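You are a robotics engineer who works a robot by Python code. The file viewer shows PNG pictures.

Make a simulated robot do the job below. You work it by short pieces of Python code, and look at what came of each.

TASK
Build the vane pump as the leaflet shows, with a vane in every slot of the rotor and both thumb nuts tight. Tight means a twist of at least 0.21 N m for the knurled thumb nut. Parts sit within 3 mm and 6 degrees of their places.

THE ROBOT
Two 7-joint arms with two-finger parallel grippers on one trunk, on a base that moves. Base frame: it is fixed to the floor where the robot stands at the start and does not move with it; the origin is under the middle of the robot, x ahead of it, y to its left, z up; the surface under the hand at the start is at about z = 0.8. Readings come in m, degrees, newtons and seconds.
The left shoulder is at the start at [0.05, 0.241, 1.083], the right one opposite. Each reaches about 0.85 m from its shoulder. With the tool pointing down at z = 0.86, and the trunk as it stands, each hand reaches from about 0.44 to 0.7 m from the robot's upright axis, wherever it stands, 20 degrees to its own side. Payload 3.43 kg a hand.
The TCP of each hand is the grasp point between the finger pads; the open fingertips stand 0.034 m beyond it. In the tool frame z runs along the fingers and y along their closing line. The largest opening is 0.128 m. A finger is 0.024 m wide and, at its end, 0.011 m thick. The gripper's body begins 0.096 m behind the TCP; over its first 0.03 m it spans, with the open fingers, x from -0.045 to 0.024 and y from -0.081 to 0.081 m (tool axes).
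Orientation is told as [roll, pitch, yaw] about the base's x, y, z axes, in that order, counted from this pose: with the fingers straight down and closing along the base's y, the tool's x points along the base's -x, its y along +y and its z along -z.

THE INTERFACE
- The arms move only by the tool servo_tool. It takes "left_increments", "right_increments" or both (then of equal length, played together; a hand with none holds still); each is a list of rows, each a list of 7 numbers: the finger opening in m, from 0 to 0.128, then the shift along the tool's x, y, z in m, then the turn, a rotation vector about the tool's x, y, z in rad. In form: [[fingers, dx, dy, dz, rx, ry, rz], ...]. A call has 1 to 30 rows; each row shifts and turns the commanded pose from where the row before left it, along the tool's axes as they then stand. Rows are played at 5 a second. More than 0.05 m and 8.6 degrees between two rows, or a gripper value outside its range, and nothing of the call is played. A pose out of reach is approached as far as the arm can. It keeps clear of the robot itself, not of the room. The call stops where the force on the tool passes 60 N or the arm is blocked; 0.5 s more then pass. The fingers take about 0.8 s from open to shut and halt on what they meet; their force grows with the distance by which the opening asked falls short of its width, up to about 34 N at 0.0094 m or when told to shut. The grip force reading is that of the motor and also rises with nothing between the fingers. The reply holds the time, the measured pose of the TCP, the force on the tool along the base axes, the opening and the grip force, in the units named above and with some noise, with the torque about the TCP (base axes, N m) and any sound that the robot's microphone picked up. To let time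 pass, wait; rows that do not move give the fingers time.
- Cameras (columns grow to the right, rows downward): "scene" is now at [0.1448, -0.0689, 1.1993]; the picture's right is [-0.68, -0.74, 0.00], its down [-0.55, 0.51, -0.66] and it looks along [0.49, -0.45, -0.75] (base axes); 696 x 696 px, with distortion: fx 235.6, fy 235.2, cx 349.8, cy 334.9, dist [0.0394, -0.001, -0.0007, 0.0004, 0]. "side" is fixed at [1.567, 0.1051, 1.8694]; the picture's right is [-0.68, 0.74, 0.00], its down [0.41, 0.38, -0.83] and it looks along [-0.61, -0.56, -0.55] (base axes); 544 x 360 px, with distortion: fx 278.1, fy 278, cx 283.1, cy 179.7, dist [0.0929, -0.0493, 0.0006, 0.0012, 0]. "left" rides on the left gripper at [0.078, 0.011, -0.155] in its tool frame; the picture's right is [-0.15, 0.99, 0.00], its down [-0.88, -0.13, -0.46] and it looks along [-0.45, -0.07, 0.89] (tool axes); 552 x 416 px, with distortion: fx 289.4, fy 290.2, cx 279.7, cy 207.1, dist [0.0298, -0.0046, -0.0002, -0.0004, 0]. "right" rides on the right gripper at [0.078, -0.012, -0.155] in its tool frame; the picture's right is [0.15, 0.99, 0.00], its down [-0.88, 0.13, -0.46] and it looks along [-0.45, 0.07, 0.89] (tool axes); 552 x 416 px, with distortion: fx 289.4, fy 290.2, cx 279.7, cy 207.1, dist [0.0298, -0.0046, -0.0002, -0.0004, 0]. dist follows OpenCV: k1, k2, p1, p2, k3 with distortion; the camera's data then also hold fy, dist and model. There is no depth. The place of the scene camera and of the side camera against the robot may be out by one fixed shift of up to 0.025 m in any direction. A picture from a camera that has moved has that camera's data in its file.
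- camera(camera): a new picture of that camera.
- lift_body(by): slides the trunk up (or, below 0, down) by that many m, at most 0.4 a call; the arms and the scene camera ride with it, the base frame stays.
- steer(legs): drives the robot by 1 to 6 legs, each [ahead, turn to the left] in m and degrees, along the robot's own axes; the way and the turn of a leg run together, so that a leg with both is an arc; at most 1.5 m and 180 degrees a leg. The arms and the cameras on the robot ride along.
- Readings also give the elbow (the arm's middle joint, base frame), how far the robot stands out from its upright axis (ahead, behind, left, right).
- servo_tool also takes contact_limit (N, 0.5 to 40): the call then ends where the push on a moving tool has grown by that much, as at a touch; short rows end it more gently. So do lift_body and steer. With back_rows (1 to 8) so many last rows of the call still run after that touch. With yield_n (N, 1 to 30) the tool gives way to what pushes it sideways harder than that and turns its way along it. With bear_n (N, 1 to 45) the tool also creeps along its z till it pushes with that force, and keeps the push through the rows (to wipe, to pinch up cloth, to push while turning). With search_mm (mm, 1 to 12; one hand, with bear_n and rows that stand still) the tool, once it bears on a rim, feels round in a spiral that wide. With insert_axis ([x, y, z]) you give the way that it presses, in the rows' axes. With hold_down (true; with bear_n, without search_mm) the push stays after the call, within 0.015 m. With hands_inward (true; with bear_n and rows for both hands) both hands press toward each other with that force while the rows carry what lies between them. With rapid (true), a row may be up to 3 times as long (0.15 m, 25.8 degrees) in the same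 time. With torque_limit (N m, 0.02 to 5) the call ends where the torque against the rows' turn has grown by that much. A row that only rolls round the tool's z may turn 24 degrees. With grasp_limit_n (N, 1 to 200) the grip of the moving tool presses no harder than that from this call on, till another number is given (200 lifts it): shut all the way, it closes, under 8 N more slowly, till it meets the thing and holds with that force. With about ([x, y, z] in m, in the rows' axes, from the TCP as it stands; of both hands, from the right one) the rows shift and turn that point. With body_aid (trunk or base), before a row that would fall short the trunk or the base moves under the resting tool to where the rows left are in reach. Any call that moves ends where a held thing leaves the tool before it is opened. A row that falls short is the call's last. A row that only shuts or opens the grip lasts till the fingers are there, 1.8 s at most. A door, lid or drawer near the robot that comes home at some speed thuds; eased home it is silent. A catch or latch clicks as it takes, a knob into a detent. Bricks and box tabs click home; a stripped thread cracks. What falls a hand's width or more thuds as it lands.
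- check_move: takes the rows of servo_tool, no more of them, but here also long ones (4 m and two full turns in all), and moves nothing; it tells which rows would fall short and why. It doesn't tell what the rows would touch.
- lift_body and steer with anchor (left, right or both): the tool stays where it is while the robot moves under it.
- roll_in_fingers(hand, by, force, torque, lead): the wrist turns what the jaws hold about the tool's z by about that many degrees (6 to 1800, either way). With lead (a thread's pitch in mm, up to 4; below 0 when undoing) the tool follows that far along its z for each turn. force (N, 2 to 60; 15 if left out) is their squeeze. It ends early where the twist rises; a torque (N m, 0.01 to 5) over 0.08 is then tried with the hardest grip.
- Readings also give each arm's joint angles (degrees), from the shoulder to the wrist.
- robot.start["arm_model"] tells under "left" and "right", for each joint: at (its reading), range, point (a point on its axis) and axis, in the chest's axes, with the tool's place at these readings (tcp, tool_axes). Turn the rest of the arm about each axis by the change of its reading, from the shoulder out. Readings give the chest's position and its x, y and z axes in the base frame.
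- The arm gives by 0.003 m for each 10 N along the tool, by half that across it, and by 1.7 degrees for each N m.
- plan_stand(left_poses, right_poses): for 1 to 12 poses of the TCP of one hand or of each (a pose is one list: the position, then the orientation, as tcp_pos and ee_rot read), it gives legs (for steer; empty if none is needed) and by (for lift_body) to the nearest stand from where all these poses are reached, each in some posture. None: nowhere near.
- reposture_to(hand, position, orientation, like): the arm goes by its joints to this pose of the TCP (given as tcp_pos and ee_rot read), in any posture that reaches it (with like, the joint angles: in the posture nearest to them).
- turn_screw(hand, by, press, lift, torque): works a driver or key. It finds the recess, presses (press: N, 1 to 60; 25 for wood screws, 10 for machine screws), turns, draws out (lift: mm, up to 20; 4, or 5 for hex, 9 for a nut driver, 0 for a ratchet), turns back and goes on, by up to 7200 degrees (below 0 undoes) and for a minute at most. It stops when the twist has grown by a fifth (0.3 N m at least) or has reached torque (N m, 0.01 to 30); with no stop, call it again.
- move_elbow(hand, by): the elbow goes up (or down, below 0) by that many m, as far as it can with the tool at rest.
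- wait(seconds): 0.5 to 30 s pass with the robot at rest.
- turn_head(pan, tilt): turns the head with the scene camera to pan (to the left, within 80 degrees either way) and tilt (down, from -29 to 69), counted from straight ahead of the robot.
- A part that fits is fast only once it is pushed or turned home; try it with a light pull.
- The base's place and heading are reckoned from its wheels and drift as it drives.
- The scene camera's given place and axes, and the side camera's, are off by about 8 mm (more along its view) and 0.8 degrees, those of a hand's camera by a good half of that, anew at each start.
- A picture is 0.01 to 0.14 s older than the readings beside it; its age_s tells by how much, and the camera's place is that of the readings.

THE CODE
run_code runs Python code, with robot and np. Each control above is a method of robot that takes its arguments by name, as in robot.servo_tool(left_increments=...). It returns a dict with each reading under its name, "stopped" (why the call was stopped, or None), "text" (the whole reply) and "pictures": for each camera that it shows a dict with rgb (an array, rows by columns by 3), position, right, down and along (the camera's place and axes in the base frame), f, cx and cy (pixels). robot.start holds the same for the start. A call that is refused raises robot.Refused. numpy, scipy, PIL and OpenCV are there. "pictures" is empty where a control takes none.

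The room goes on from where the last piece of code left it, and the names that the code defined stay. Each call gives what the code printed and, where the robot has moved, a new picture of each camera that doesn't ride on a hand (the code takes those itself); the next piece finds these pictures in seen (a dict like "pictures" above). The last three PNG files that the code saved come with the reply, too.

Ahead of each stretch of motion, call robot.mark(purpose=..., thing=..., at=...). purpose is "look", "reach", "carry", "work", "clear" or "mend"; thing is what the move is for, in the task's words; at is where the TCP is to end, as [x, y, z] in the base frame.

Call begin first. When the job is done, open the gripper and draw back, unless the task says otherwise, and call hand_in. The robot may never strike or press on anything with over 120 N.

Request:
begin()

```text
The code runs in /workdir/runs/start0.
t: 0.0
left_tcp_pos: [0.3688, -0.0579, 1.1286]
left_ee_rot: [0.0, 0.0, 0.0]
left_ft_force: [-0.1, 0.2, 0.3]
left_torque: [-0.01, 0.01, 0.03]
left_finger_gap: 0.1281
left_grip_force: 0.0
left_joint angles: [117.4, -3.0, -69.4, 70.9, 111.9, -115.2, 83.9]
left_elbow: [0.3191, 0.2043, 1.2312]
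right_tcp_pos: [0.3479, -0.3712, 1.0992]
right_ee_rot: [0.1, 0.0, -0.1]
right_ft_force: [0.2, 0.3, 0.6]
right_torque: [-0.02, -0.02, 0.03]
right_finger_gap: 0.1281
right_grip_force: 0.0
right_joint angles: [-6.8, 122.1, 33.2, 103.0, -52.3, 103.5, -150.8]
right_elbow: [0.0859, -0.4969, 1.2555]
trunk travel left (down, up): [-0.255, 0.146]
robot x, y, heading: [0.0018, -0.0001, -0.3]
stands out: [0.413, 0.28, 0.295, 0.571]
chest position: [-0.0009, 0.0013, 1.082]
chest axes: [[1.0, 0.0, 0.0], [0.0, 1.0, 0.0], [0.0, 0.0, 1.0]]
head pan, tilt: [-42.6, 48.7]
at 0 s; pictures: scene, side
```

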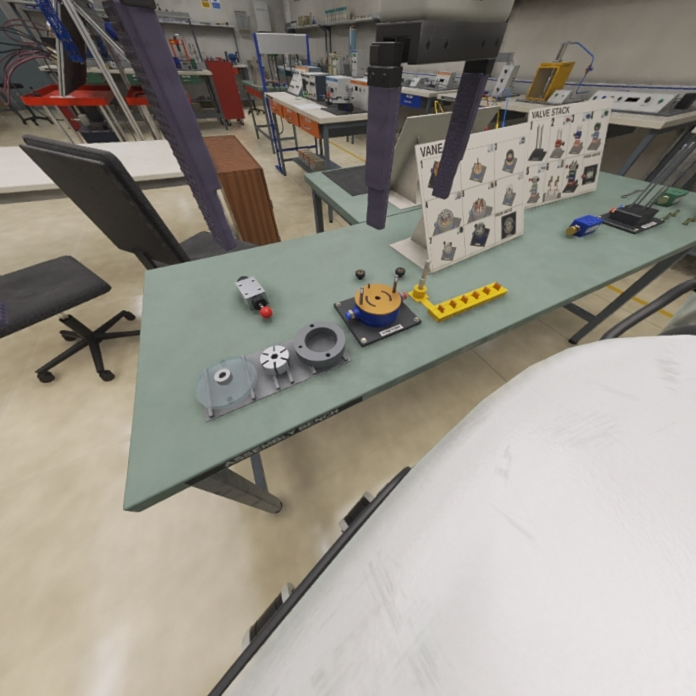

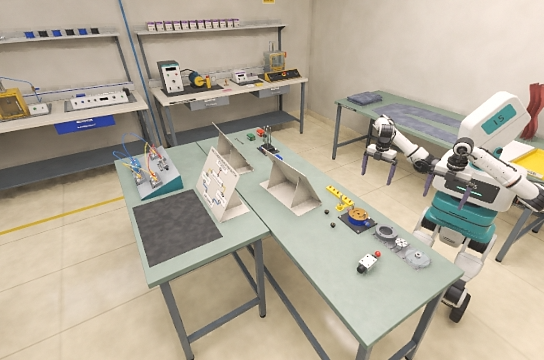

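```python
from PIL import Image
import cv2, json
print(robot.start.keys())
print(robot.start['arm_model'])
P={}
for c in ['scene','left','right']:
    r=robot.camera(camera=c)
    P[c]=r['pictures'][c]
    print({k:v for k,v in P[c].items() if k!='rgb'})
def crop(p,x0,y0,x1,y1,s,name):
    im=Image.fromarray(p['rgb'] if isinstance(p,dict) else p).crop((x0,y0,x1,y1))
    im=im.resize((int((x1-x0)*s),int((y1-y0)*s)),Image.BICUBIC); im.save(name)
crop(P['scene'],400,110,560,290,6,'a.png')
crop(P['left'],0,0,552,416,2,'b.png')
crop(P['right'],0,0,552,416,2,'c.png')
```

```text
dict_keys(['stopped', 'text', 't', 'left_tcp_pos', 'left_ee_rot', 'left_ft_force', 'left_torque', 'left_finger_gap', 'left_grip_force', 'left_joint angles', 'left_elbow', 'right_tcp_pos', 'right_ee_rot', 'right_ft_force', 'right_torque', 'right_finger_gap', 'right_grip_force', 'right_joint angles', 'right_elbow', 'trunk travel left (down, up)', 'robot x, y, heading', 'stands out', 'chest position', 'chest axes', 'head pan, tilt', 'pictures', 'arm_model'])
{'left': {'at': [117.37, -2.95, -69.36, 70.88, 111.95, -115.17, 83.87], 'range': [[-66.0, 170.0], [-23.0, 147.0], [-147.0, 147.0], [2.0, 144.0], [-164.0, 164.0], [-115.0, 115.0], [-172.0, 172.0]], 'point': [[0.05, 0.1768, 0.0], [0.05, 0.2412, 0.0], [0.1325, 0.2364, 0.0427], [0.3208, 0.2065, 0.1481], [0.3482, 0.1252, 0.1957], [0.368, -0.0583, 0.2824], [0.368, -0.0583, 0.2274]], 'axis': [[0.0, -1.0, 0.0], [-0.4597, 0.0, 0.8881], [-0.8869, 0.0515, -0.4591], [0.414, -0.352, -0.8394], [-0.0969, 0.8999, -0.4251], [-0.9942, -0.1071, -0.0002], [-0.0002, -0.0002, 1.0]], 'slides': [False, False, False, False, False, False, False], 'tcp': [0.3681, -0.0583, 0.0464], 'tool_axes': [[-1.0, -0.0004, -0.0002], [-0.0004, 1.0, 0.0002], [0.0002, 0.0002, -1.0]]}, 'right':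 {'at': [-6.8, 122.06, 33.18, 102.96, -52.3, 103.52, -150.8], 'range': [[-66.0, 170.0], [-23.0, 147.0], [-147.0, 147.0], [2.0, 144.0], [-164.0, 164.0], [-115.0, 115.0], [-172.0, 172.0]], 'point': [[0.05, -0.1767, 0.0], [0.05, -0.2411, 0.0], [0.0558, -0.32, 0.049], [0.0872, -0.4981, 0.1706], [0.1739, -0.4679, 0.205], [0.3472, -0.3713, 0.2528], [0.3472, -0.3713, 0.1978]], 'axis': [[0.0, -1.0, 0.0], [-0.993, 0.0, 0.1184], [0.0628, -0.8475, 0.5271], [-0.4595, 0.4442, 0.7691], [0.8493, 0.4731, 0.2341], [-0.4866, 0.8736, -0.0002], [0.0004, 0.0, -1.0]], 'slides': [False, False, False, False, False, False, False], 'tcp': [0.3473, -0.3713, 0.0168], 'tool_axes': [[-1.0, 0.0015, -0.0004], [0.0015, 1.0, 0.0], [0.0004, 0.0, -1.0]]}}
{'position': array([ 0.1448, -0.0689,  1.1993]), 'right': array([-0.6775, -0.7356,  0.    ]), 'down': array([-0.5525,  0.5089, -0.6601]), 'along': array([ 0.4856, -0.4472, -0.7512]), 'f': 235.6, 'cx': 349.8, 'cy': 334.9, 'fy': 235.2, 'dist': array([ 0.0394, -0.001 , -0.0007,  0.0004,  0.    ]), 'model': 'radial', 'age_s': 0.022}
{'position': array([ 0.2927, -0.0477,  1.2852]), 'right': array([ 1.452e-01,  9.894e-01, -6.000e-04]), 'down': array([ 0.8806, -0.1289,  0.4559]), 'along': array([ 0.4511, -0.0667, -0.89  ]), 'f': 289.4, 'cx': 279.7, 'cy': 207.1, 'fy': 290.2, 'dist': array([ 0.0298, -0.0046, -0.0002, -0.0004,  0.    ]), 'model': 'radial', 'age_s': 0.043}
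{'position': array([ 0.2692, -0.3817,  1.2556]), 'right': array([-0.1458,  0.9893, -0.0017]), 'down': array([0.8807, 0.1306, 0.4553]), 'along': array([ 0.4507,  0.065 , -0.8903]), 'f': 289.4, 'cx': 279.7, 'cy': 207.1, 'fy': 290.2, 'dist': array([ 0.0298, -0.0046, -0.0002, -0.0004,  0.    ]), 'model': 'radial', 'age_s': 0.042}
at 0 s; pictures: a.png, b.png, c.png
```

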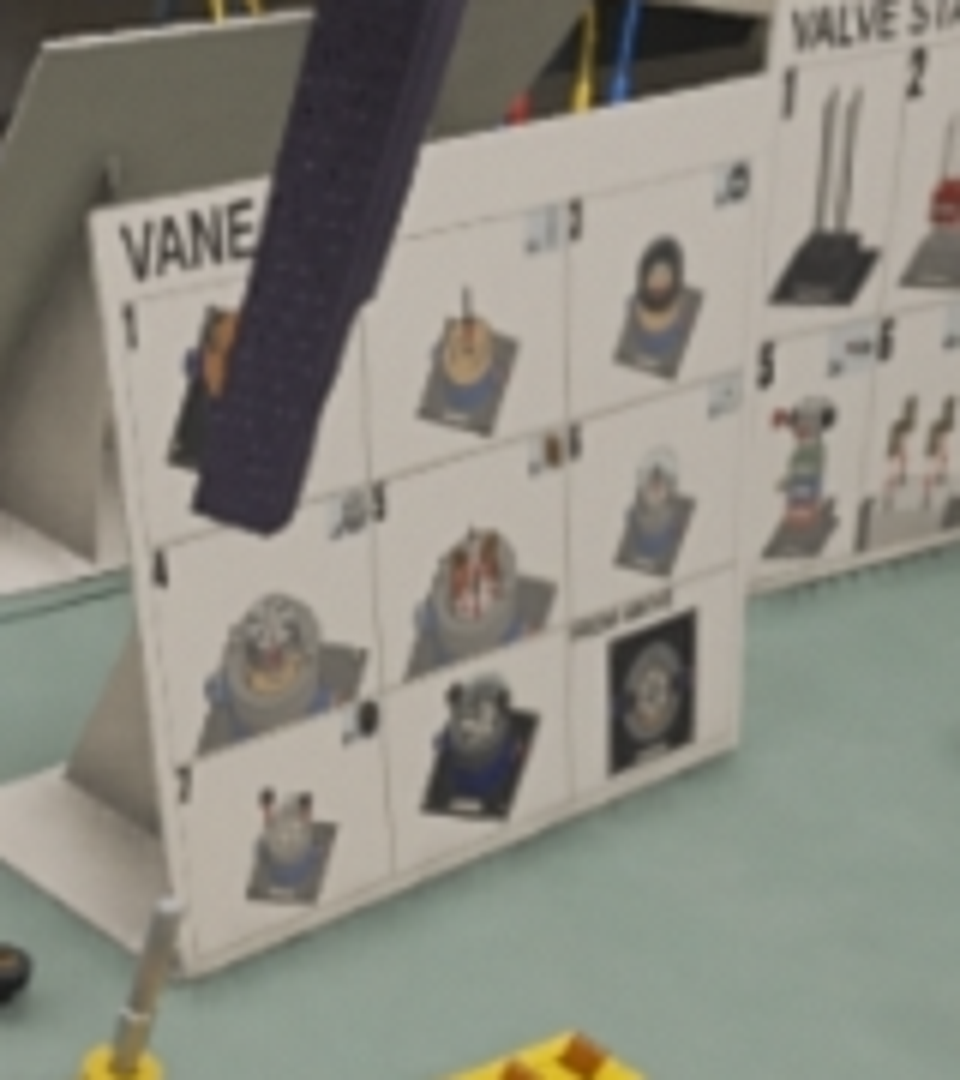

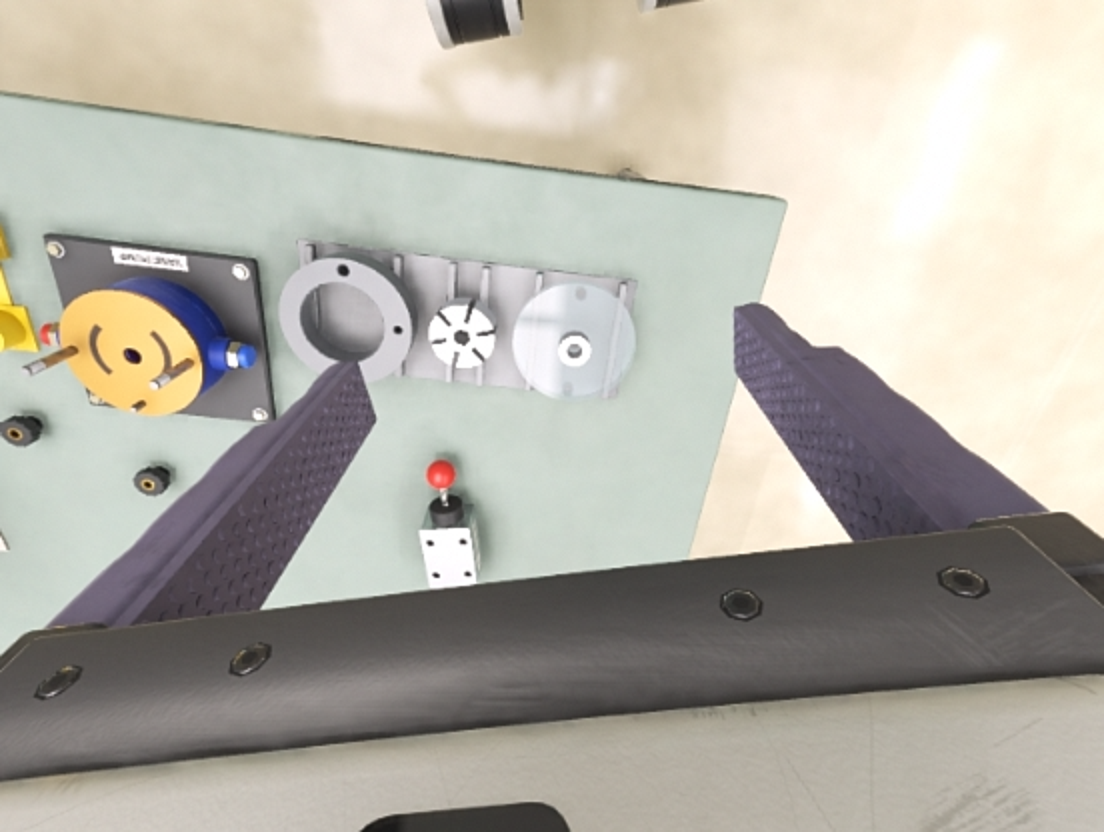

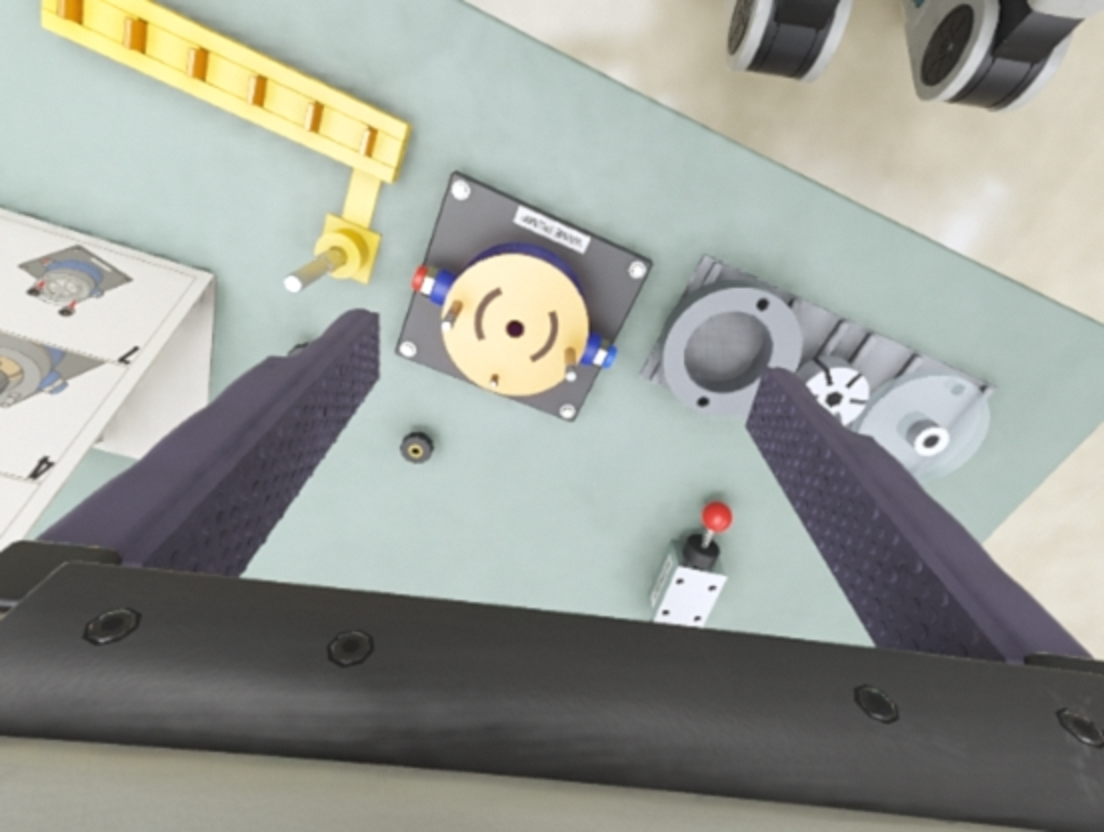

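```python
from scipy.spatial.transform import Rotation as Rot
def shot(c,n=4):
    ps=[robot.camera(camera=c) for _ in range(n)]
    p=dict(ps[-1]['pictures'][c])
    p['rgb']=np.clip(np.mean([q['pictures'][c]['rgb'].astype(float) for q in ps],0)+.5,0,255).astype(np.uint8)
    for k in ['position','right','down','along']:
        p[k]=np.mean([q['pictures'][c][k] for q in ps],0)
    p['r']={k:v for k,v in ps[-1].items() if k!='pictures'}
    return p
def KD(p): return np.array([[p['f'],0,p['cx']],[0,p['fy'],p['cy']],[0,0,1]]),np.array(p['dist'])
def CR(p):
    M=np.array([p['right'],p['down'],p['along']]).T
    U,S,V=np.linalg.svd(M); return U@V
def ray(p,u,v):
    K,D=KD(p); x=cv2.undistortPoints(np.array([[[u,v]]],float),K,D)[0,0]
    d=CR(p)@np.array([x[0],x[1],1]); return np.array(p['position']),d/np.linalg.norm(d)
def onz(p,u,v,z):
    o,d=ray(p,u,v); return o+d*(z-o[2])/d[2]
def proj(p,X):
    K,D=KD(p); X=np.atleast_2d(X); Xc=(X-p['position'])@CR(p)
    return cv2.projectPoints(Xc.astype(float),np.zeros(3),np.zeros(3),K,D)[0][:,0]
def tri(obs):
    A=np.zeros((3,3));b=np.zeros(3);rs=[ray(*o) for o in obs]
    for o,d in rs:
        M=np.eye(3)-np.outer(d,d);A+=M;b+=M@o
    X=np.linalg.solve(A,b)
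    return X,[round(float(np.linalg.norm(np.cross(X-o,d))),4) for o,d in rs]
np.set_printoptions(precision=4,suppress=True,linewidth=160)
S0=shot('scene',6);L0=shot('left',6);R0=shot('right',6)
print(R0['r'])
crop(S0,180,250,520,430,4,'a.png')
crop(L0,0,100,330,260,4,'b.png')
crop(R0,100,40,420,250,4,'c.png')
```

```text
{'stopped': None, 'text': 'taken', 'taken': ''}
at 0 s; pictures: a.png, b.png, c.png
```

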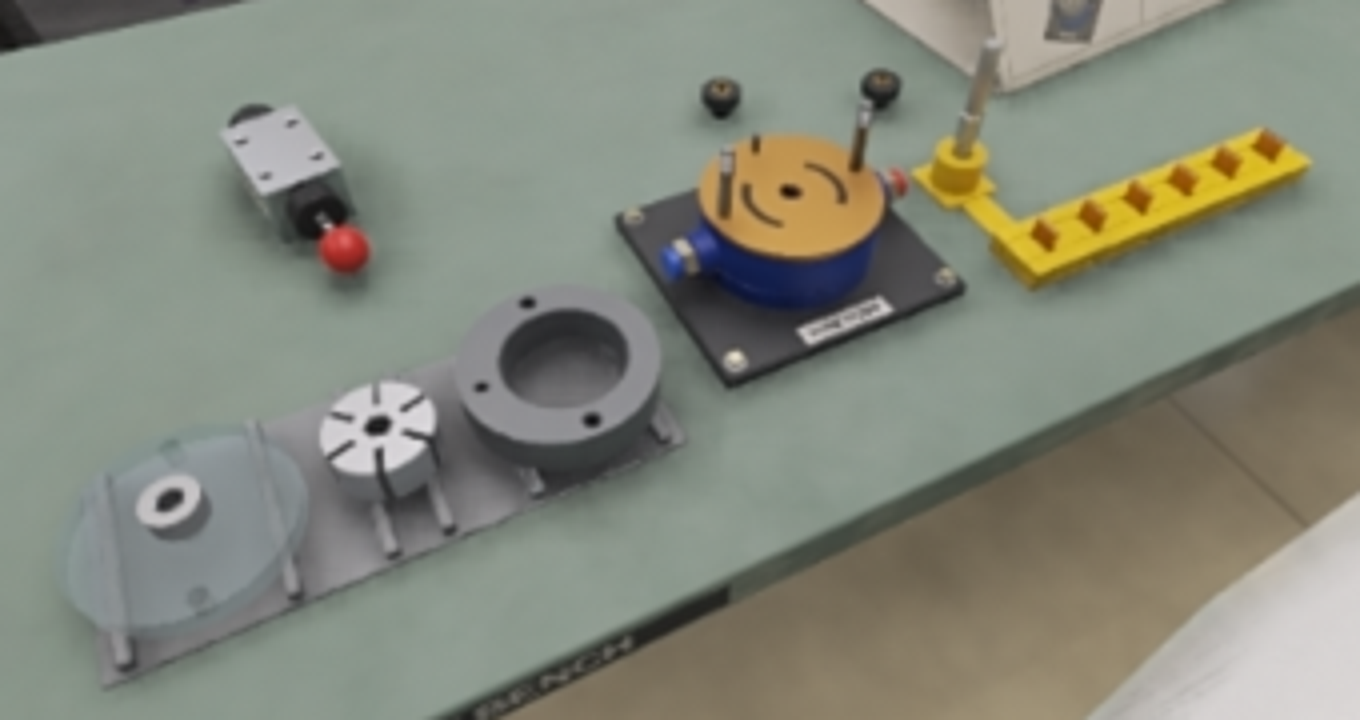

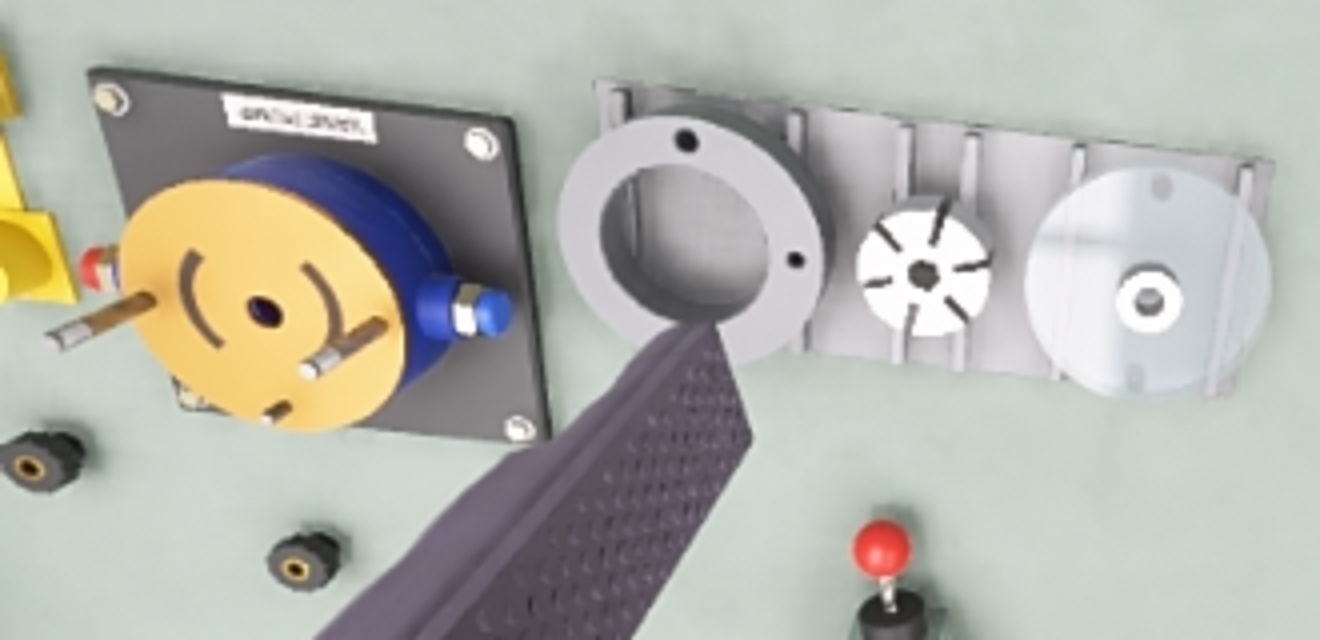

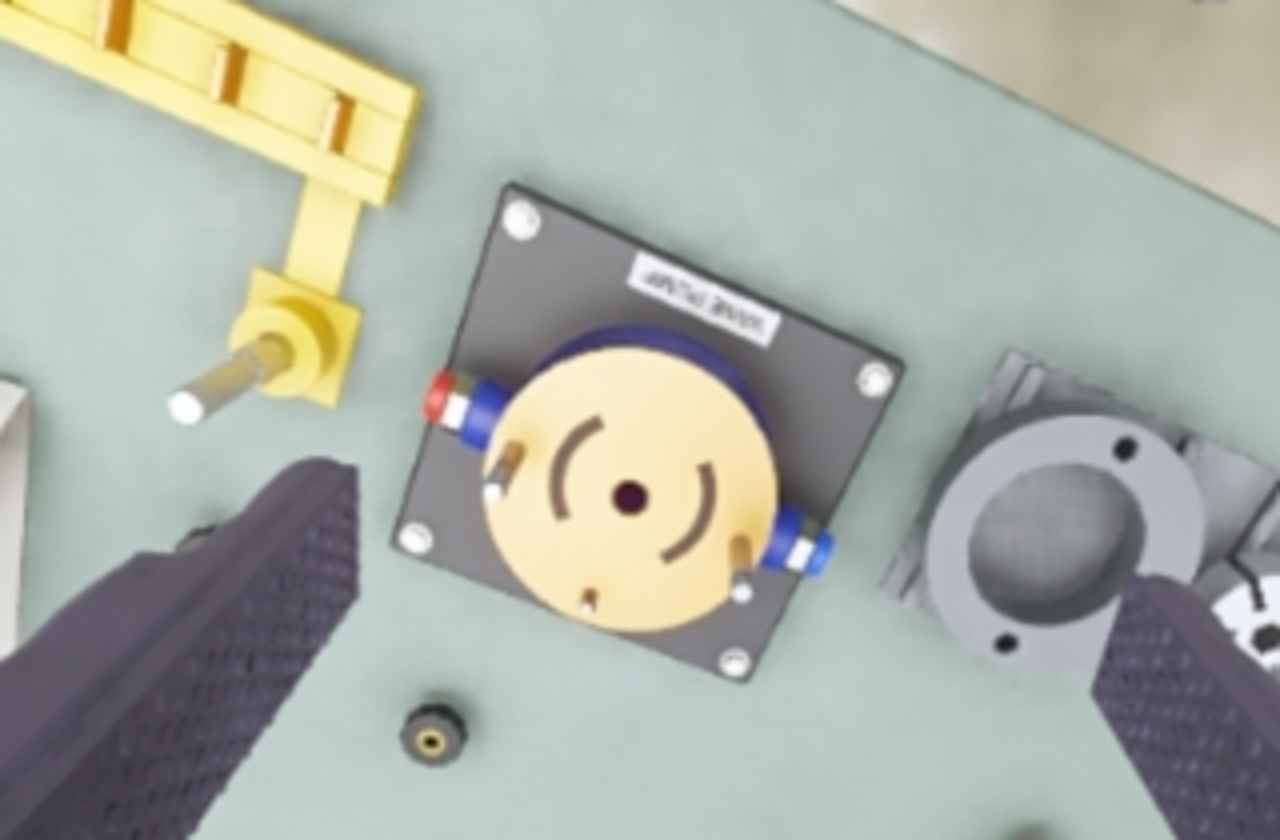

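```python
def cc(p,x0,y0,s): return lambda X,Y:(p,x0+(X+.5)/s-.5,y0+(Y+.5)/s-.5)
s=cc(S0,180,250,4);l=cc(L0,0,100,4);r=cc(R0,100,40,4)
F={'bore':[s(790,190),l(264,312),r(630,497)],
'studR_top':[s(865,103),l(55,340),r(493,490)],
'studL_top':[s(728,152),l(310,370),r(742,592)],
'studR_bot':[s(857,167),l(148,299),r(514,450)],
'studL_bot':[s(725,213),l(379,324),r(740,543)],
'pin_top':[s(756,138),l(268,417),r(587,606)],
'nutL':[s(721,90),l(296,569),r(431,741)],
'nutR':[s(882,81),l(30,467)],
'ringh1':[s(592,419),l(686,140),r(1125,448)],
'ringh2':[s(527,302),r(1006,643)],
'ringpin':[s(481,386),l(795,260)],
'rotor':[s(377,425),l(923,274),r(1267,637)],
'cover':[s(169,500),l(1150,301),(R0,465.2,220.2)],
'shafttop':[s(992,45),r(185,406)],
'b1':[s(735,358),l(481,144),r(874,379)],
'b2':[s(946,275),l(109,99),r(521,219)],
'b3':[s(633,215),l(519,428),r(735,663)],
'v1':[s(1044,230),r(333,124)],
'v2':[s(1093,210),r(224,73)],
'tablecorner':[(S0,124,509),(L0,393,100),(R0,555,160)],
}
for k,o in F.items():
    print(k,tri(o), tri(o[1:3]) if len(o)==3 else '')
```

```text
bore (array([ 0.4074, -0.3954,  0.86  ]), [0.0027, 0.0038, 0.0015]) (array([ 0.4062, -0.3948,  0.8653]), [0.002, 0.002])
studR_top (array([ 0.3965, -0.437 ,  0.9022]), [0.0019, 0.0026, 0.001]) (array([ 0.3955, -0.4362,  0.9058]), [0.0013, 0.0013])
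studL_top (array([ 0.4185, -0.3542,  0.9026]), [0.0035, 0.0042, 0.0012]) (array([ 0.4174, -0.3536,  0.9087]), [0.0015, 0.0015])
studR_bot (array([ 0.3963, -0.4378,  0.8591]), [0.002, 0.0032, 0.0014]) (array([ 0.3958, -0.4365,  0.8633]), [0.0019, 0.0019])
studL_bot (array([ 0.4179, -0.3541,  0.8608]), [0.0027, 0.0037, 0.0012]) (array([ 0.4169, -0.3538,  0.866 ]), [0.0018, 0.0018])
pin_top (array([ 0.4464, -0.4064,  0.8695]), [0.0033, 0.0041, 0.0011]) (array([ 0.4448, -0.4052,  0.8759]), [0.0016, 0.0016])
nutL (array([ 0.5385, -0.4691,  0.827 ]), [0.0026, 0.0034, 0.001]) (array([ 0.5365, -0.4673,  0.8325]), [0.0016, 0.0016])
nutR (array([ 0.478 , -0.5725,  0.8153]), [0.0016, 0.0016]) 
ringh1 (array([ 0.3684, -0.2206,  0.8445]), [0.0036, 0.0047, 0.0016]) (array([ 0.3678, -0.2223,  0.8504]), [0.0022, 0.0022])
ringh2 (array([ 0.4505, -0.2412,  0.8415]), [0.0001, 0.0001]) 
ringpin (array([ 0.4245, -0.1963,  0.8372]), [0.0035, 0.0035]) 
rotor (array([ 0.4322, -0.1443,  0.8463]), [0.0034, 0.0045, 0.0013]) (array([ 0.431 , -0.1466,  0.8518]), [0.002, 0.002])
cover (array([ 0.4552, -0.0574,  0.8495]), [0.0029, 0.0039, 0.0013]) (array([ 0.4542, -0.0599,  0.8547]), [0.0018, 0.0018])
shafttop (array([ 0.3829, -0.5309,  0.9018]), [0.0001, 0.0001]) 
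b1 (array([ 0.363 , -0.3113,  0.82  ]), [0.003, 0.0043, 0.0023]) (array([ 0.3623, -0.3118,  0.8254]), [0.0026, 0.0026])
b2 (array([ 0.3272, -0.4461,  0.8175]), [0.0029, 0.0046, 0.0025]) (array([ 0.3268, -0.4446,  0.8242]), [0.0028, 0.0028])
b3 (array([ 0.4862, -0.3449,  0.8206]), [0.0024, 0.0032, 0.001]) (array([ 0.4847, -0.3448,  0.8252]), [0.0015, 0.0015])
v1 (array([ 0.3052, -0.5077,  0.8248]), [0.0014, 0.0014]) 
v2 (array([ 0.2953, -0.5422,  0.8262]), [0.0011, 0.0011]) 
tablecorner (array([0.3777, 0.1263, 0.7699]), [0.0177, 0.0062, 0.0237]) (array([0.3765, 0.1417, 0.7348]), [0.0124, 0.0124])
at 0 s; pictures: none, as the robot has not moved
```

```python
a=cc(S0,400,110,6)
BL=tri([a(190,978),(R0,107,136)]);print(BL)
zt=BL[0][2]
BL=BL[0]
BR=onz(*a(740,748),zt);print(BR,np.linalg.norm(BR-BL))
e=(BR-BL)/np.linalg.norm(BR-BL);print(np.degrees(np.arctan2(e[1],e[0])))
def onplane(p,u,v,X0,n):
    o,d=ray(p,u,v); return o+d*((X0-o)@n)/(d@n)
TL=onplane(*a(92,210),BL,e);TR=onplane(*a(768,75),BR,e);print(TL,TR,TL-BL,TR-BR)
def rect(p,O,ex,ey,W,H,res,name=None):
    nx,ny=int(W/res),int(H/res)
    gx,gy=np.meshgrid((np.arange(nx)+.5)*res,(np.arange(ny)+.5)*res)
    X=np.array(O)+gx[...,None]*np.array(ex)+gy[...,None]*np.array(ey)
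    K,D=KD(p);Xc=(X.reshape(-1,3)-p['position'])@CR(p)
    x=Xc[:,0]/Xc[:,2];y=Xc[:,1]/Xc[:,2];r2=x*x+y*y;k=1+D[0]*r2+D[1]*r2*r2
    u=(x*k+2*D[2]*x*y+D[3]*(r2+2*x*x))*K[0,0]+K[0,2];v=(y*k+D[2]*(r2+2*y*y)+2*D[3]*x*y)*K[1,1]+K[1,2]
    im=cv2.remap(p['rgb'],u.reshape(ny,nx).astype(np.float32),v.reshape(ny,nx).astype(np.float32),cv2.INTER_CUBIC)
    if name: Image.fromarray(im).save(name)
    return im
dn=(BL-TL);Hh=np.linalg.norm(dn);dn/=Hh
rect(S0,TL,e,dn,np.linalg.norm(BR-BL),Hh,0.0003,'a.png')
rect(R0,TL,e,dn,np.linalg.norm(BR-BL),Hh,0.0003,'b.png')
crop(R0,10,0,220,160,6,'c.png')
```

```text
(array([ 0.4116, -0.6252,  0.8134]), [0.0007, 0.0007])
[ 0.332  -1.0281  0.8134] 0.4107023148466168
-101.18405508760979
[ 0.5583 -0.6542  1.0694] [ 0.4765 -1.0567  1.0716] [ 0.1466 -0.029   0.256 ] [ 0.1445 -0.0286  0.2582]
at 0 s; pictures: a.png, b.png, c.png
```

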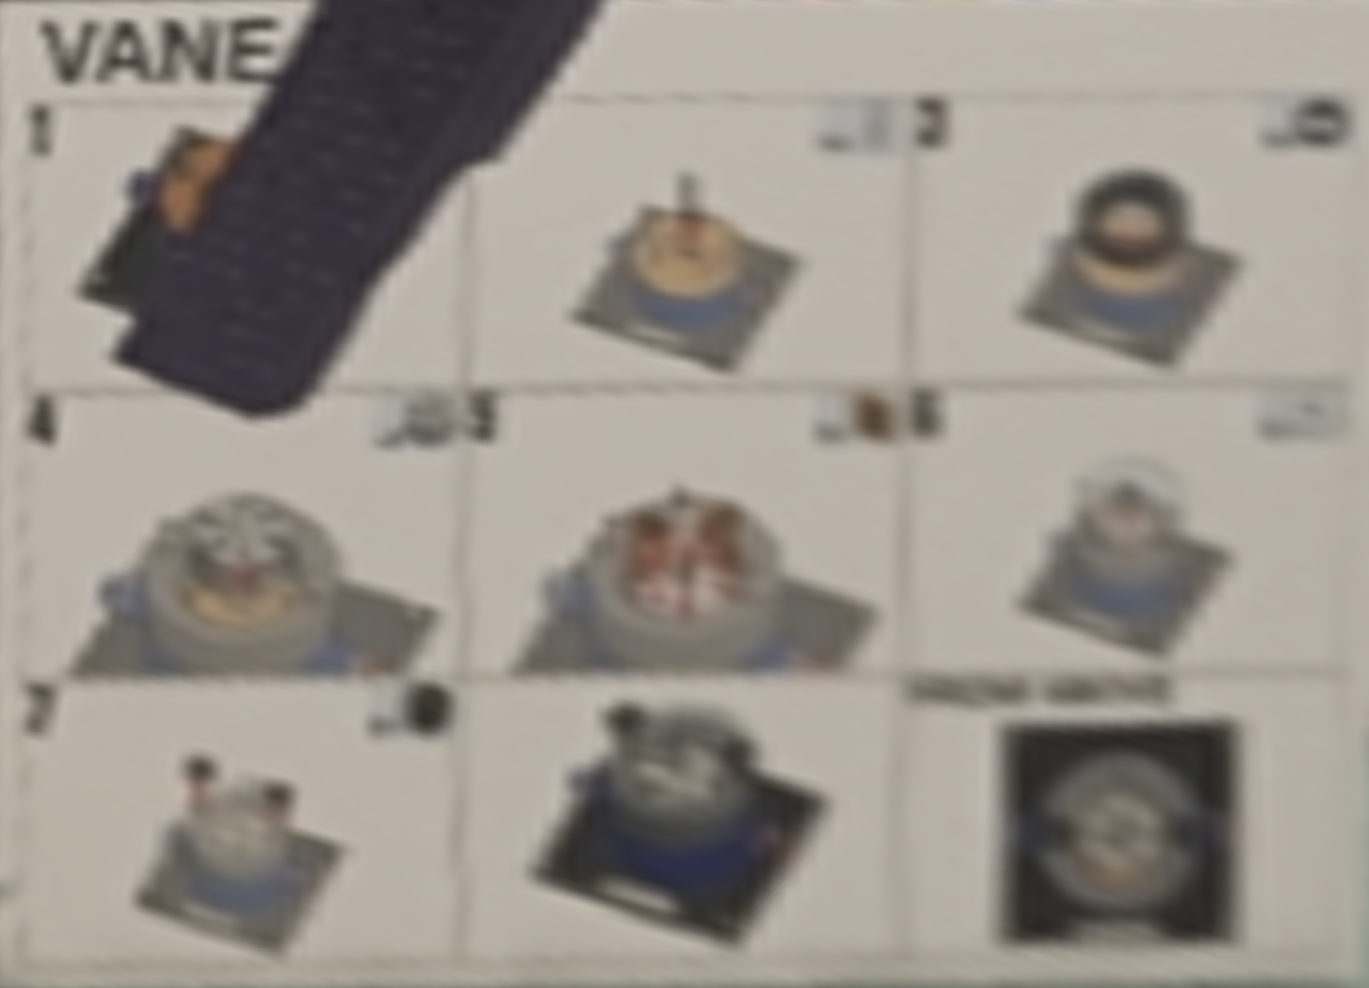

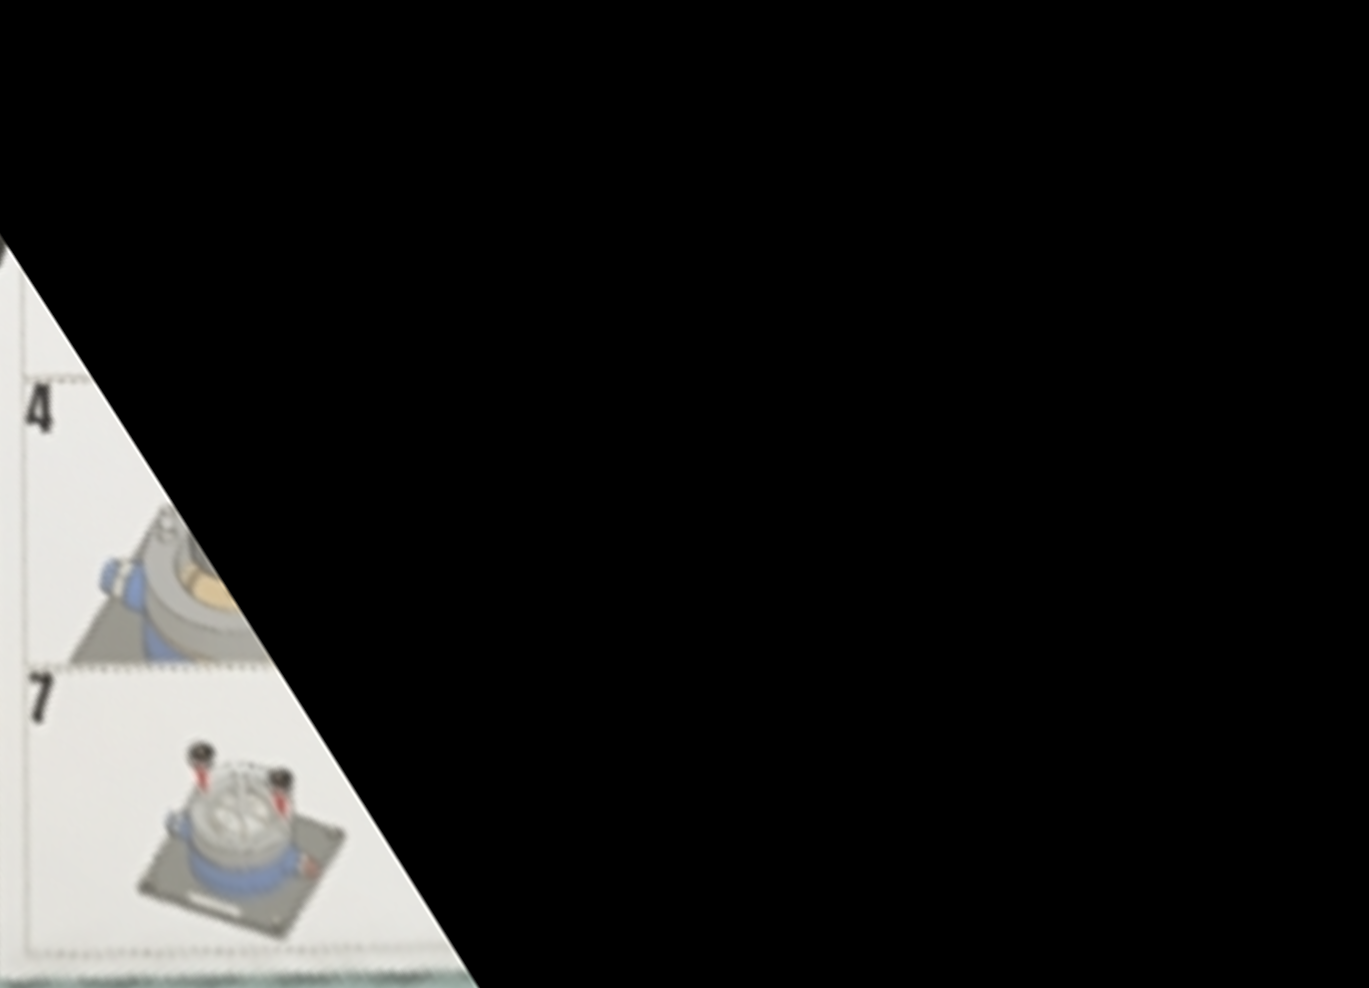

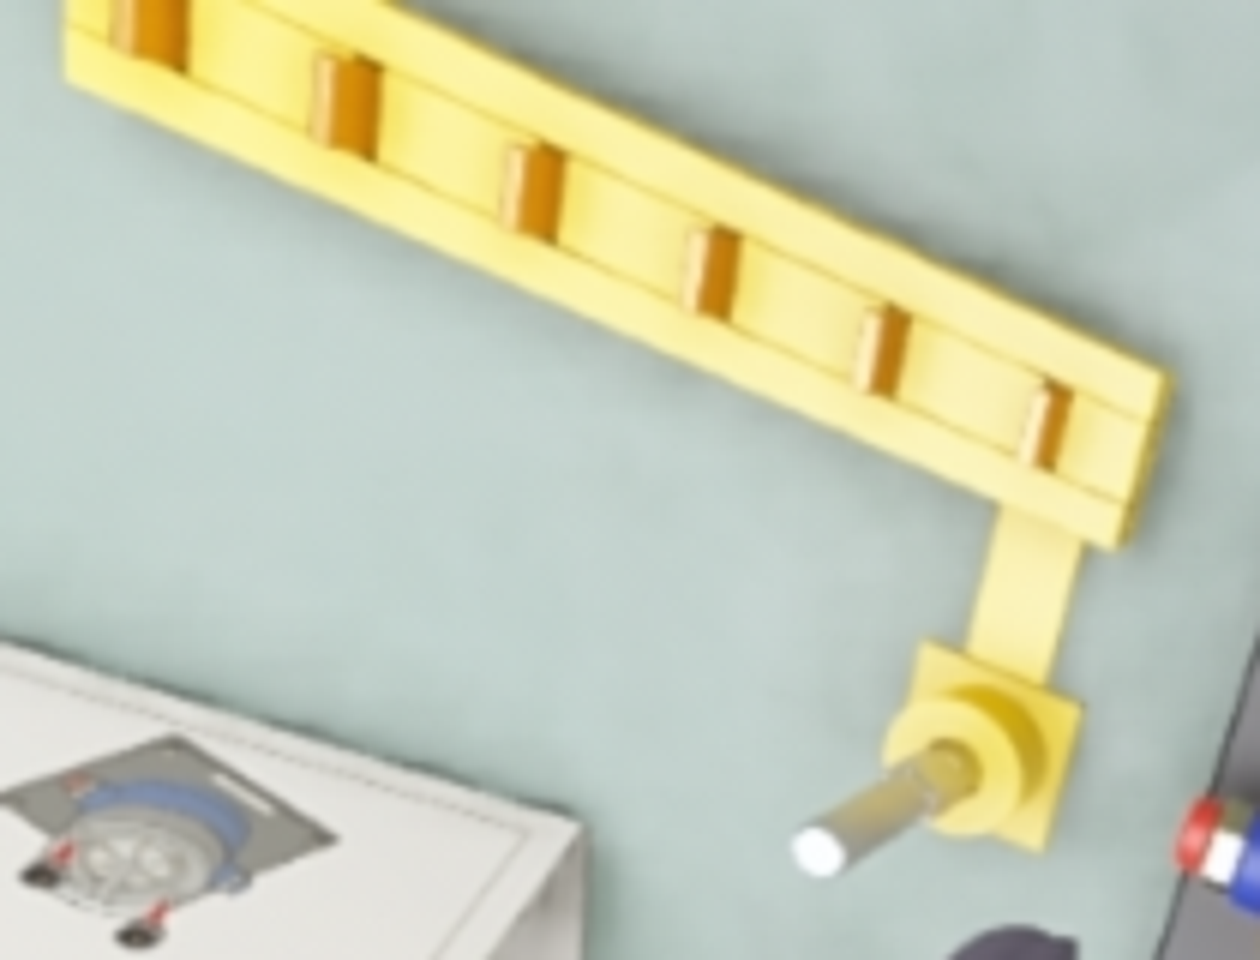

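```python
R00=np.diag([-1.,1,-1])
def RM(rpy): return Rot.from_euler('xyz',rpy,degrees=True).as_matrix()@R00
def RY(y): return RM([0,0,y])
def RPY(R): return Rot.from_matrix(R@R00.T).as_euler('xyz',degrees=True)
last=dict(robot.start)
def pose(h='right',r=None):
    r=r or last
    return np.array(r[h+'_tcp_pos'],float),RM(r[h+'_ee_rot'])
def row(g,p0,R0_,p1,R1):
    return [float(g)]+list(map(float,R0_.T@(p1-p0)))+list(map(float,Rot.from_matrix(R0_.T@R1).as_rotvec()))
def chk(wps,h='right'):
    p,R=pose(h);rows=[]
    for q,y in wps:
        R1=RY(y) if np.isscalar(y) else RM(y)
        rows.append(row(0.05,p,R,np.array(q,float),R1));p,R=np.array(q,float),R1
    return robot.check_move(**{h+'_increments':rows})['text']
print(chk([((0.383,-0.531,1.0),-60),((0.383,-0.531,0.91),-60),((0.383,-0.531,1.0),-60),((0.407,-0.395,1.0),-30),((0.407,-0.395,0.92),-30)]))
print(chk([((0.41,-0.231,1.0),-15),((0.41,-0.231,0.86),-15),((0.41,-0.231,0.98),-15),((0.407,-0.395,0.98),-105),((0.407,-0.395,0.9),-105)]))
print(chk([((0.432,-0.144,1.0),-15),((0.432,-0.144,0.86),-15)]))
print(chk([((0.455,-0.057,1.0),-15),((0.455,-0.057,0.86),-15)]))
for q in [(0.305,-0.508),(0.26,-0.68)]:
    print(chk([((*q,0.95),-15),((*q,0.85),-15),((*q,0.97),-15),((0.407,-0.395,0.97),15),((0.407,-0.395,0.92),15),((0.407,-0.395,0.92),-105)]))
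for q in [(0.538,-0.469),(0.478,-0.572)]:
    print(chk([((*q,0.95),-105),((*q,0.85),-105)]))
for i in range(3):
    q=robot.camera(camera='right')['pictures']['right'];print(q['position'],q['right'],q['along'])
crop(S0,405,252,445,308,16,'a.png')
crop(L0,205,140,257,195,16,'b.png')
crop(S0,252,338,298,382,16,'c.png')
```

```text
every row is in reach
every row is in reach
every row is in reach
right hand would fall short: row 1, 2 (row 1: joint 1, 2 at its end (1 is at the shoulder); short by 0.081 m and 3.0 degrees; another posture of the arm reaches the last pose; with body_aid the robot looks for a place from which the rows are in reach)
every row is in reach
right hand would fall short: row 1, 2, 3, 4 (row 1: joint 6, 7 at its end (1 is at the shoulder); short by 0.116 m and 5.0 degrees; another posture of the arm reaches the last pose; with body_aid the robot looks for a place from which the rows are in reach)
every row is in reach
every row is in reach
[ 0.2692 -0.3817  1.2556] [-0.1458  0.9893 -0.0017] [ 0.4507  0.065  -0.8903]
[ 0.2692 -0.3817  1.2556] [-0.1458  0.9893 -0.0017] [ 0.4507  0.065  -0.8903]
[ 0.2692 -0.3817  1.2556] [-0.1458  0.9893 -0.0017] [ 0.4507  0.065  -0.8903]
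at 0 s; pictures: scene, side, a.png, b.png, c.png
```

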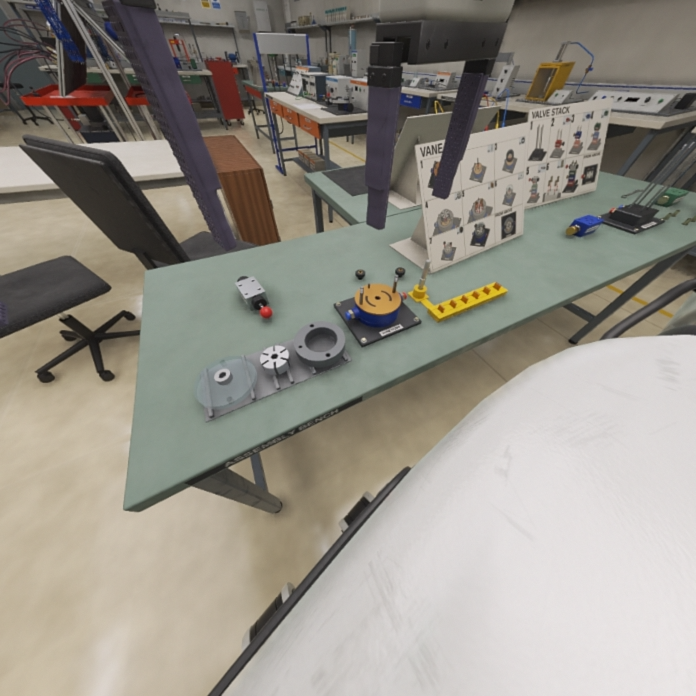

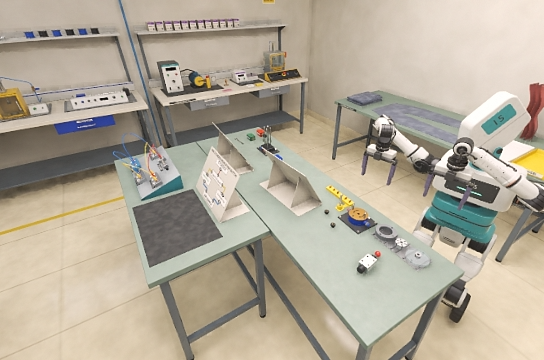

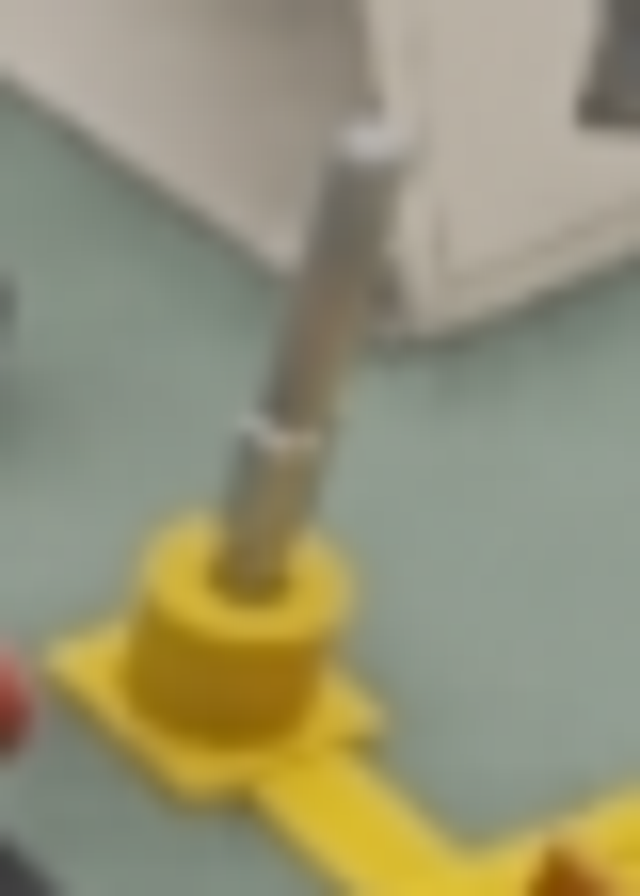

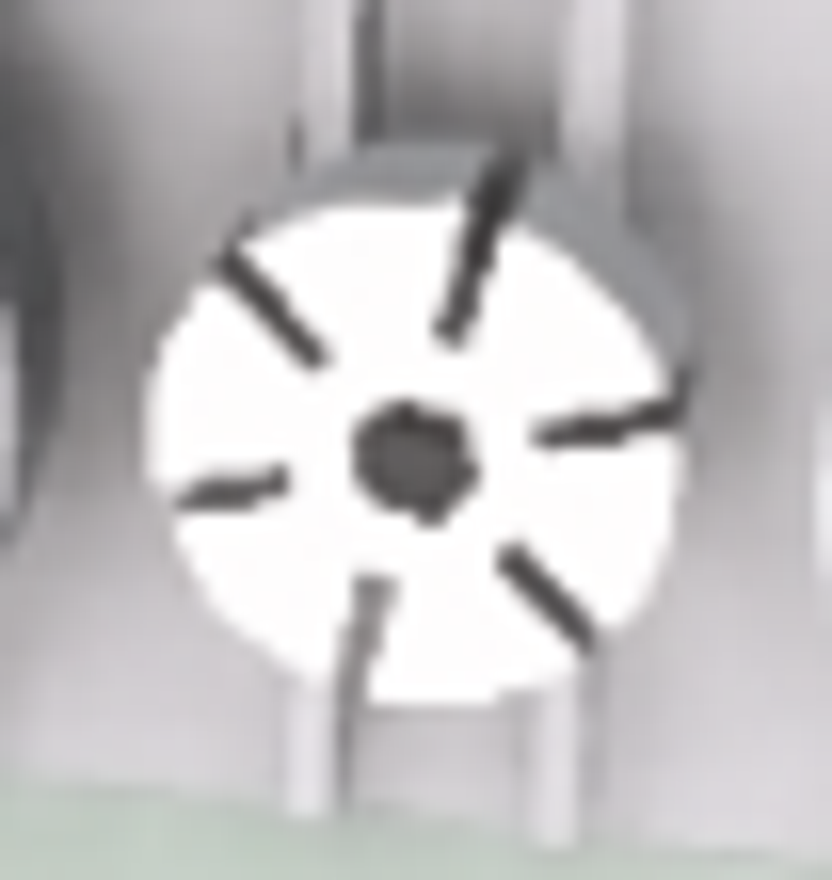

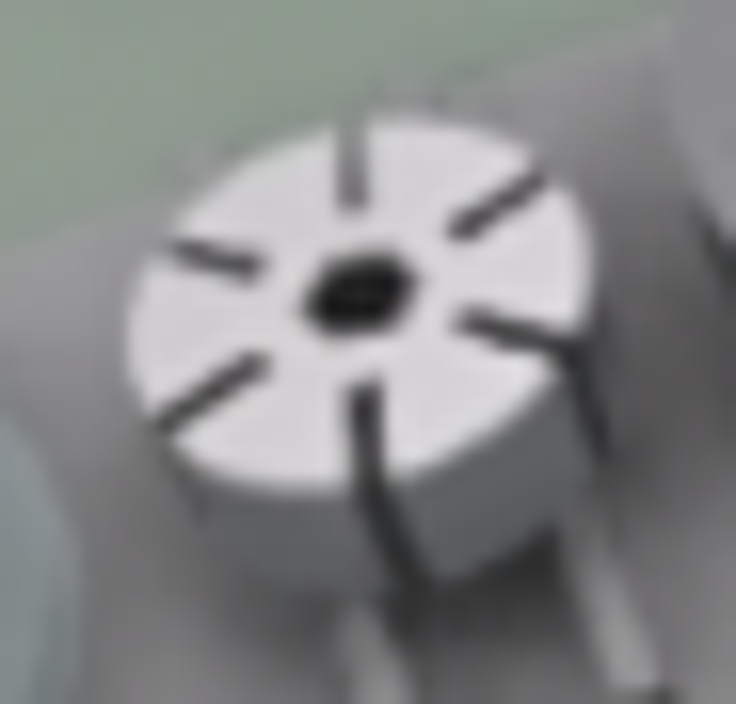

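```python
for y in [-30,-60,-90,-105,-150,-195]:
    print(y,'cover',chk([((0.41,-0.3,0.97),y/2),((0.41,-0.3,0.97),y),((0.455,-0.057,0.95),y),((0.455,-0.057,0.86),y)])[:200])
for y in [-15,-195]:
  for i in range(6):
    q=np.array([0.305,-0.508])+i*0.036*np.array([-0.254,-0.967])
    print(y,i,chk([((0.407,-0.395,0.97),y/2),((0.407,-0.395,0.97),y),((*q,0.90),y),((*q,0.85),y)])[:200])
print(robot.plan_stand(right_poses=[[0.455,-0.057,0.86,0,0,-15],[0.26,-0.68,0.85,0,0,-15],[0.538,-0.469,0.85,0,0,-15]])['text'])
```

```text
-30 cover right hand would fall short: row 3, 4 (row 3: joint 1, 2 at its end (1 is at the shoulder); short by 0.074 m and 0.0 degrees; another posture of the arm reaches the last pose; with body_aid the robot 
-60 cover right hand would fall short: row 3, 4 (row 3: joint 1, 2 at its end (1 is at the shoulder); short by 0.074 m and 0.0 degrees; another posture of the arm reaches the last pose; with body_aid the robot 
-90 cover right hand would fall short: row 3, 4 (row 3: joint 1, 2 at its end (1 is at the shoulder); short by 0.075 m and 0.0 degrees; another posture of the arm reaches the last pose; with body_aid the robot 
-105 cover right hand would fall short: row 3, 4 (row 3: joint 1, 2 at its end (1 is at the shoulder); short by 0.073 m and 0.0 degrees; another posture of the arm reaches the last pose; with body_aid the robot 
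-150 cover right hand would fall short: row 3, 4 (row 3: joint 1, 2 at its end (1 is at the shoulder); short by 0.073 m and 0.0 degrees; another posture of the arm reaches the last pose; with body_aid the robot 
-195 cover right hand would fall short: row 3, 4 (row 3: joint 1, 2 at its end (1 is at the shoulder); short by 0.072 m and 0.0 degrees; another posture of the arm reaches the last pose; with body_aid the robot 
-15 0 every row is in reach
-15 1 every row is in reach
-15 2 every row is in reach
-15 3 right hand would fall short: row 3, 4 (row 3: joint 1, 7 at its end (1 is at the shoulder); short by 0.01 m and 0.0 degrees; another posture of the arm reaches the last pose; with body_aid the robot l
-15 4 right hand would fall short: row 3, 4 (row 3: joint 1, 7 at its end (1 is at the shoulder); short by 0.048 m and 0.0 degrees; another posture of the arm reaches the last pose; with body_aid the robot 
-15 5 right hand would fall short: row 3, 4 (row 3: joint 7 at its end (1 is at the shoulder); short by 0.09 m and 0.0 degrees; another posture of the arm reaches the last pose; with body_aid the robot look
-195 0 every row is in reach
-195 1 every row is in reach
-195 2 every row is in reach
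-195 3 every row is in reach
-195 4 every row is in reach
-195 5 every row is in reach
legs: [[0.075, 0.0]]
by: 0.1
at 0 s; pictures: scene, side
```

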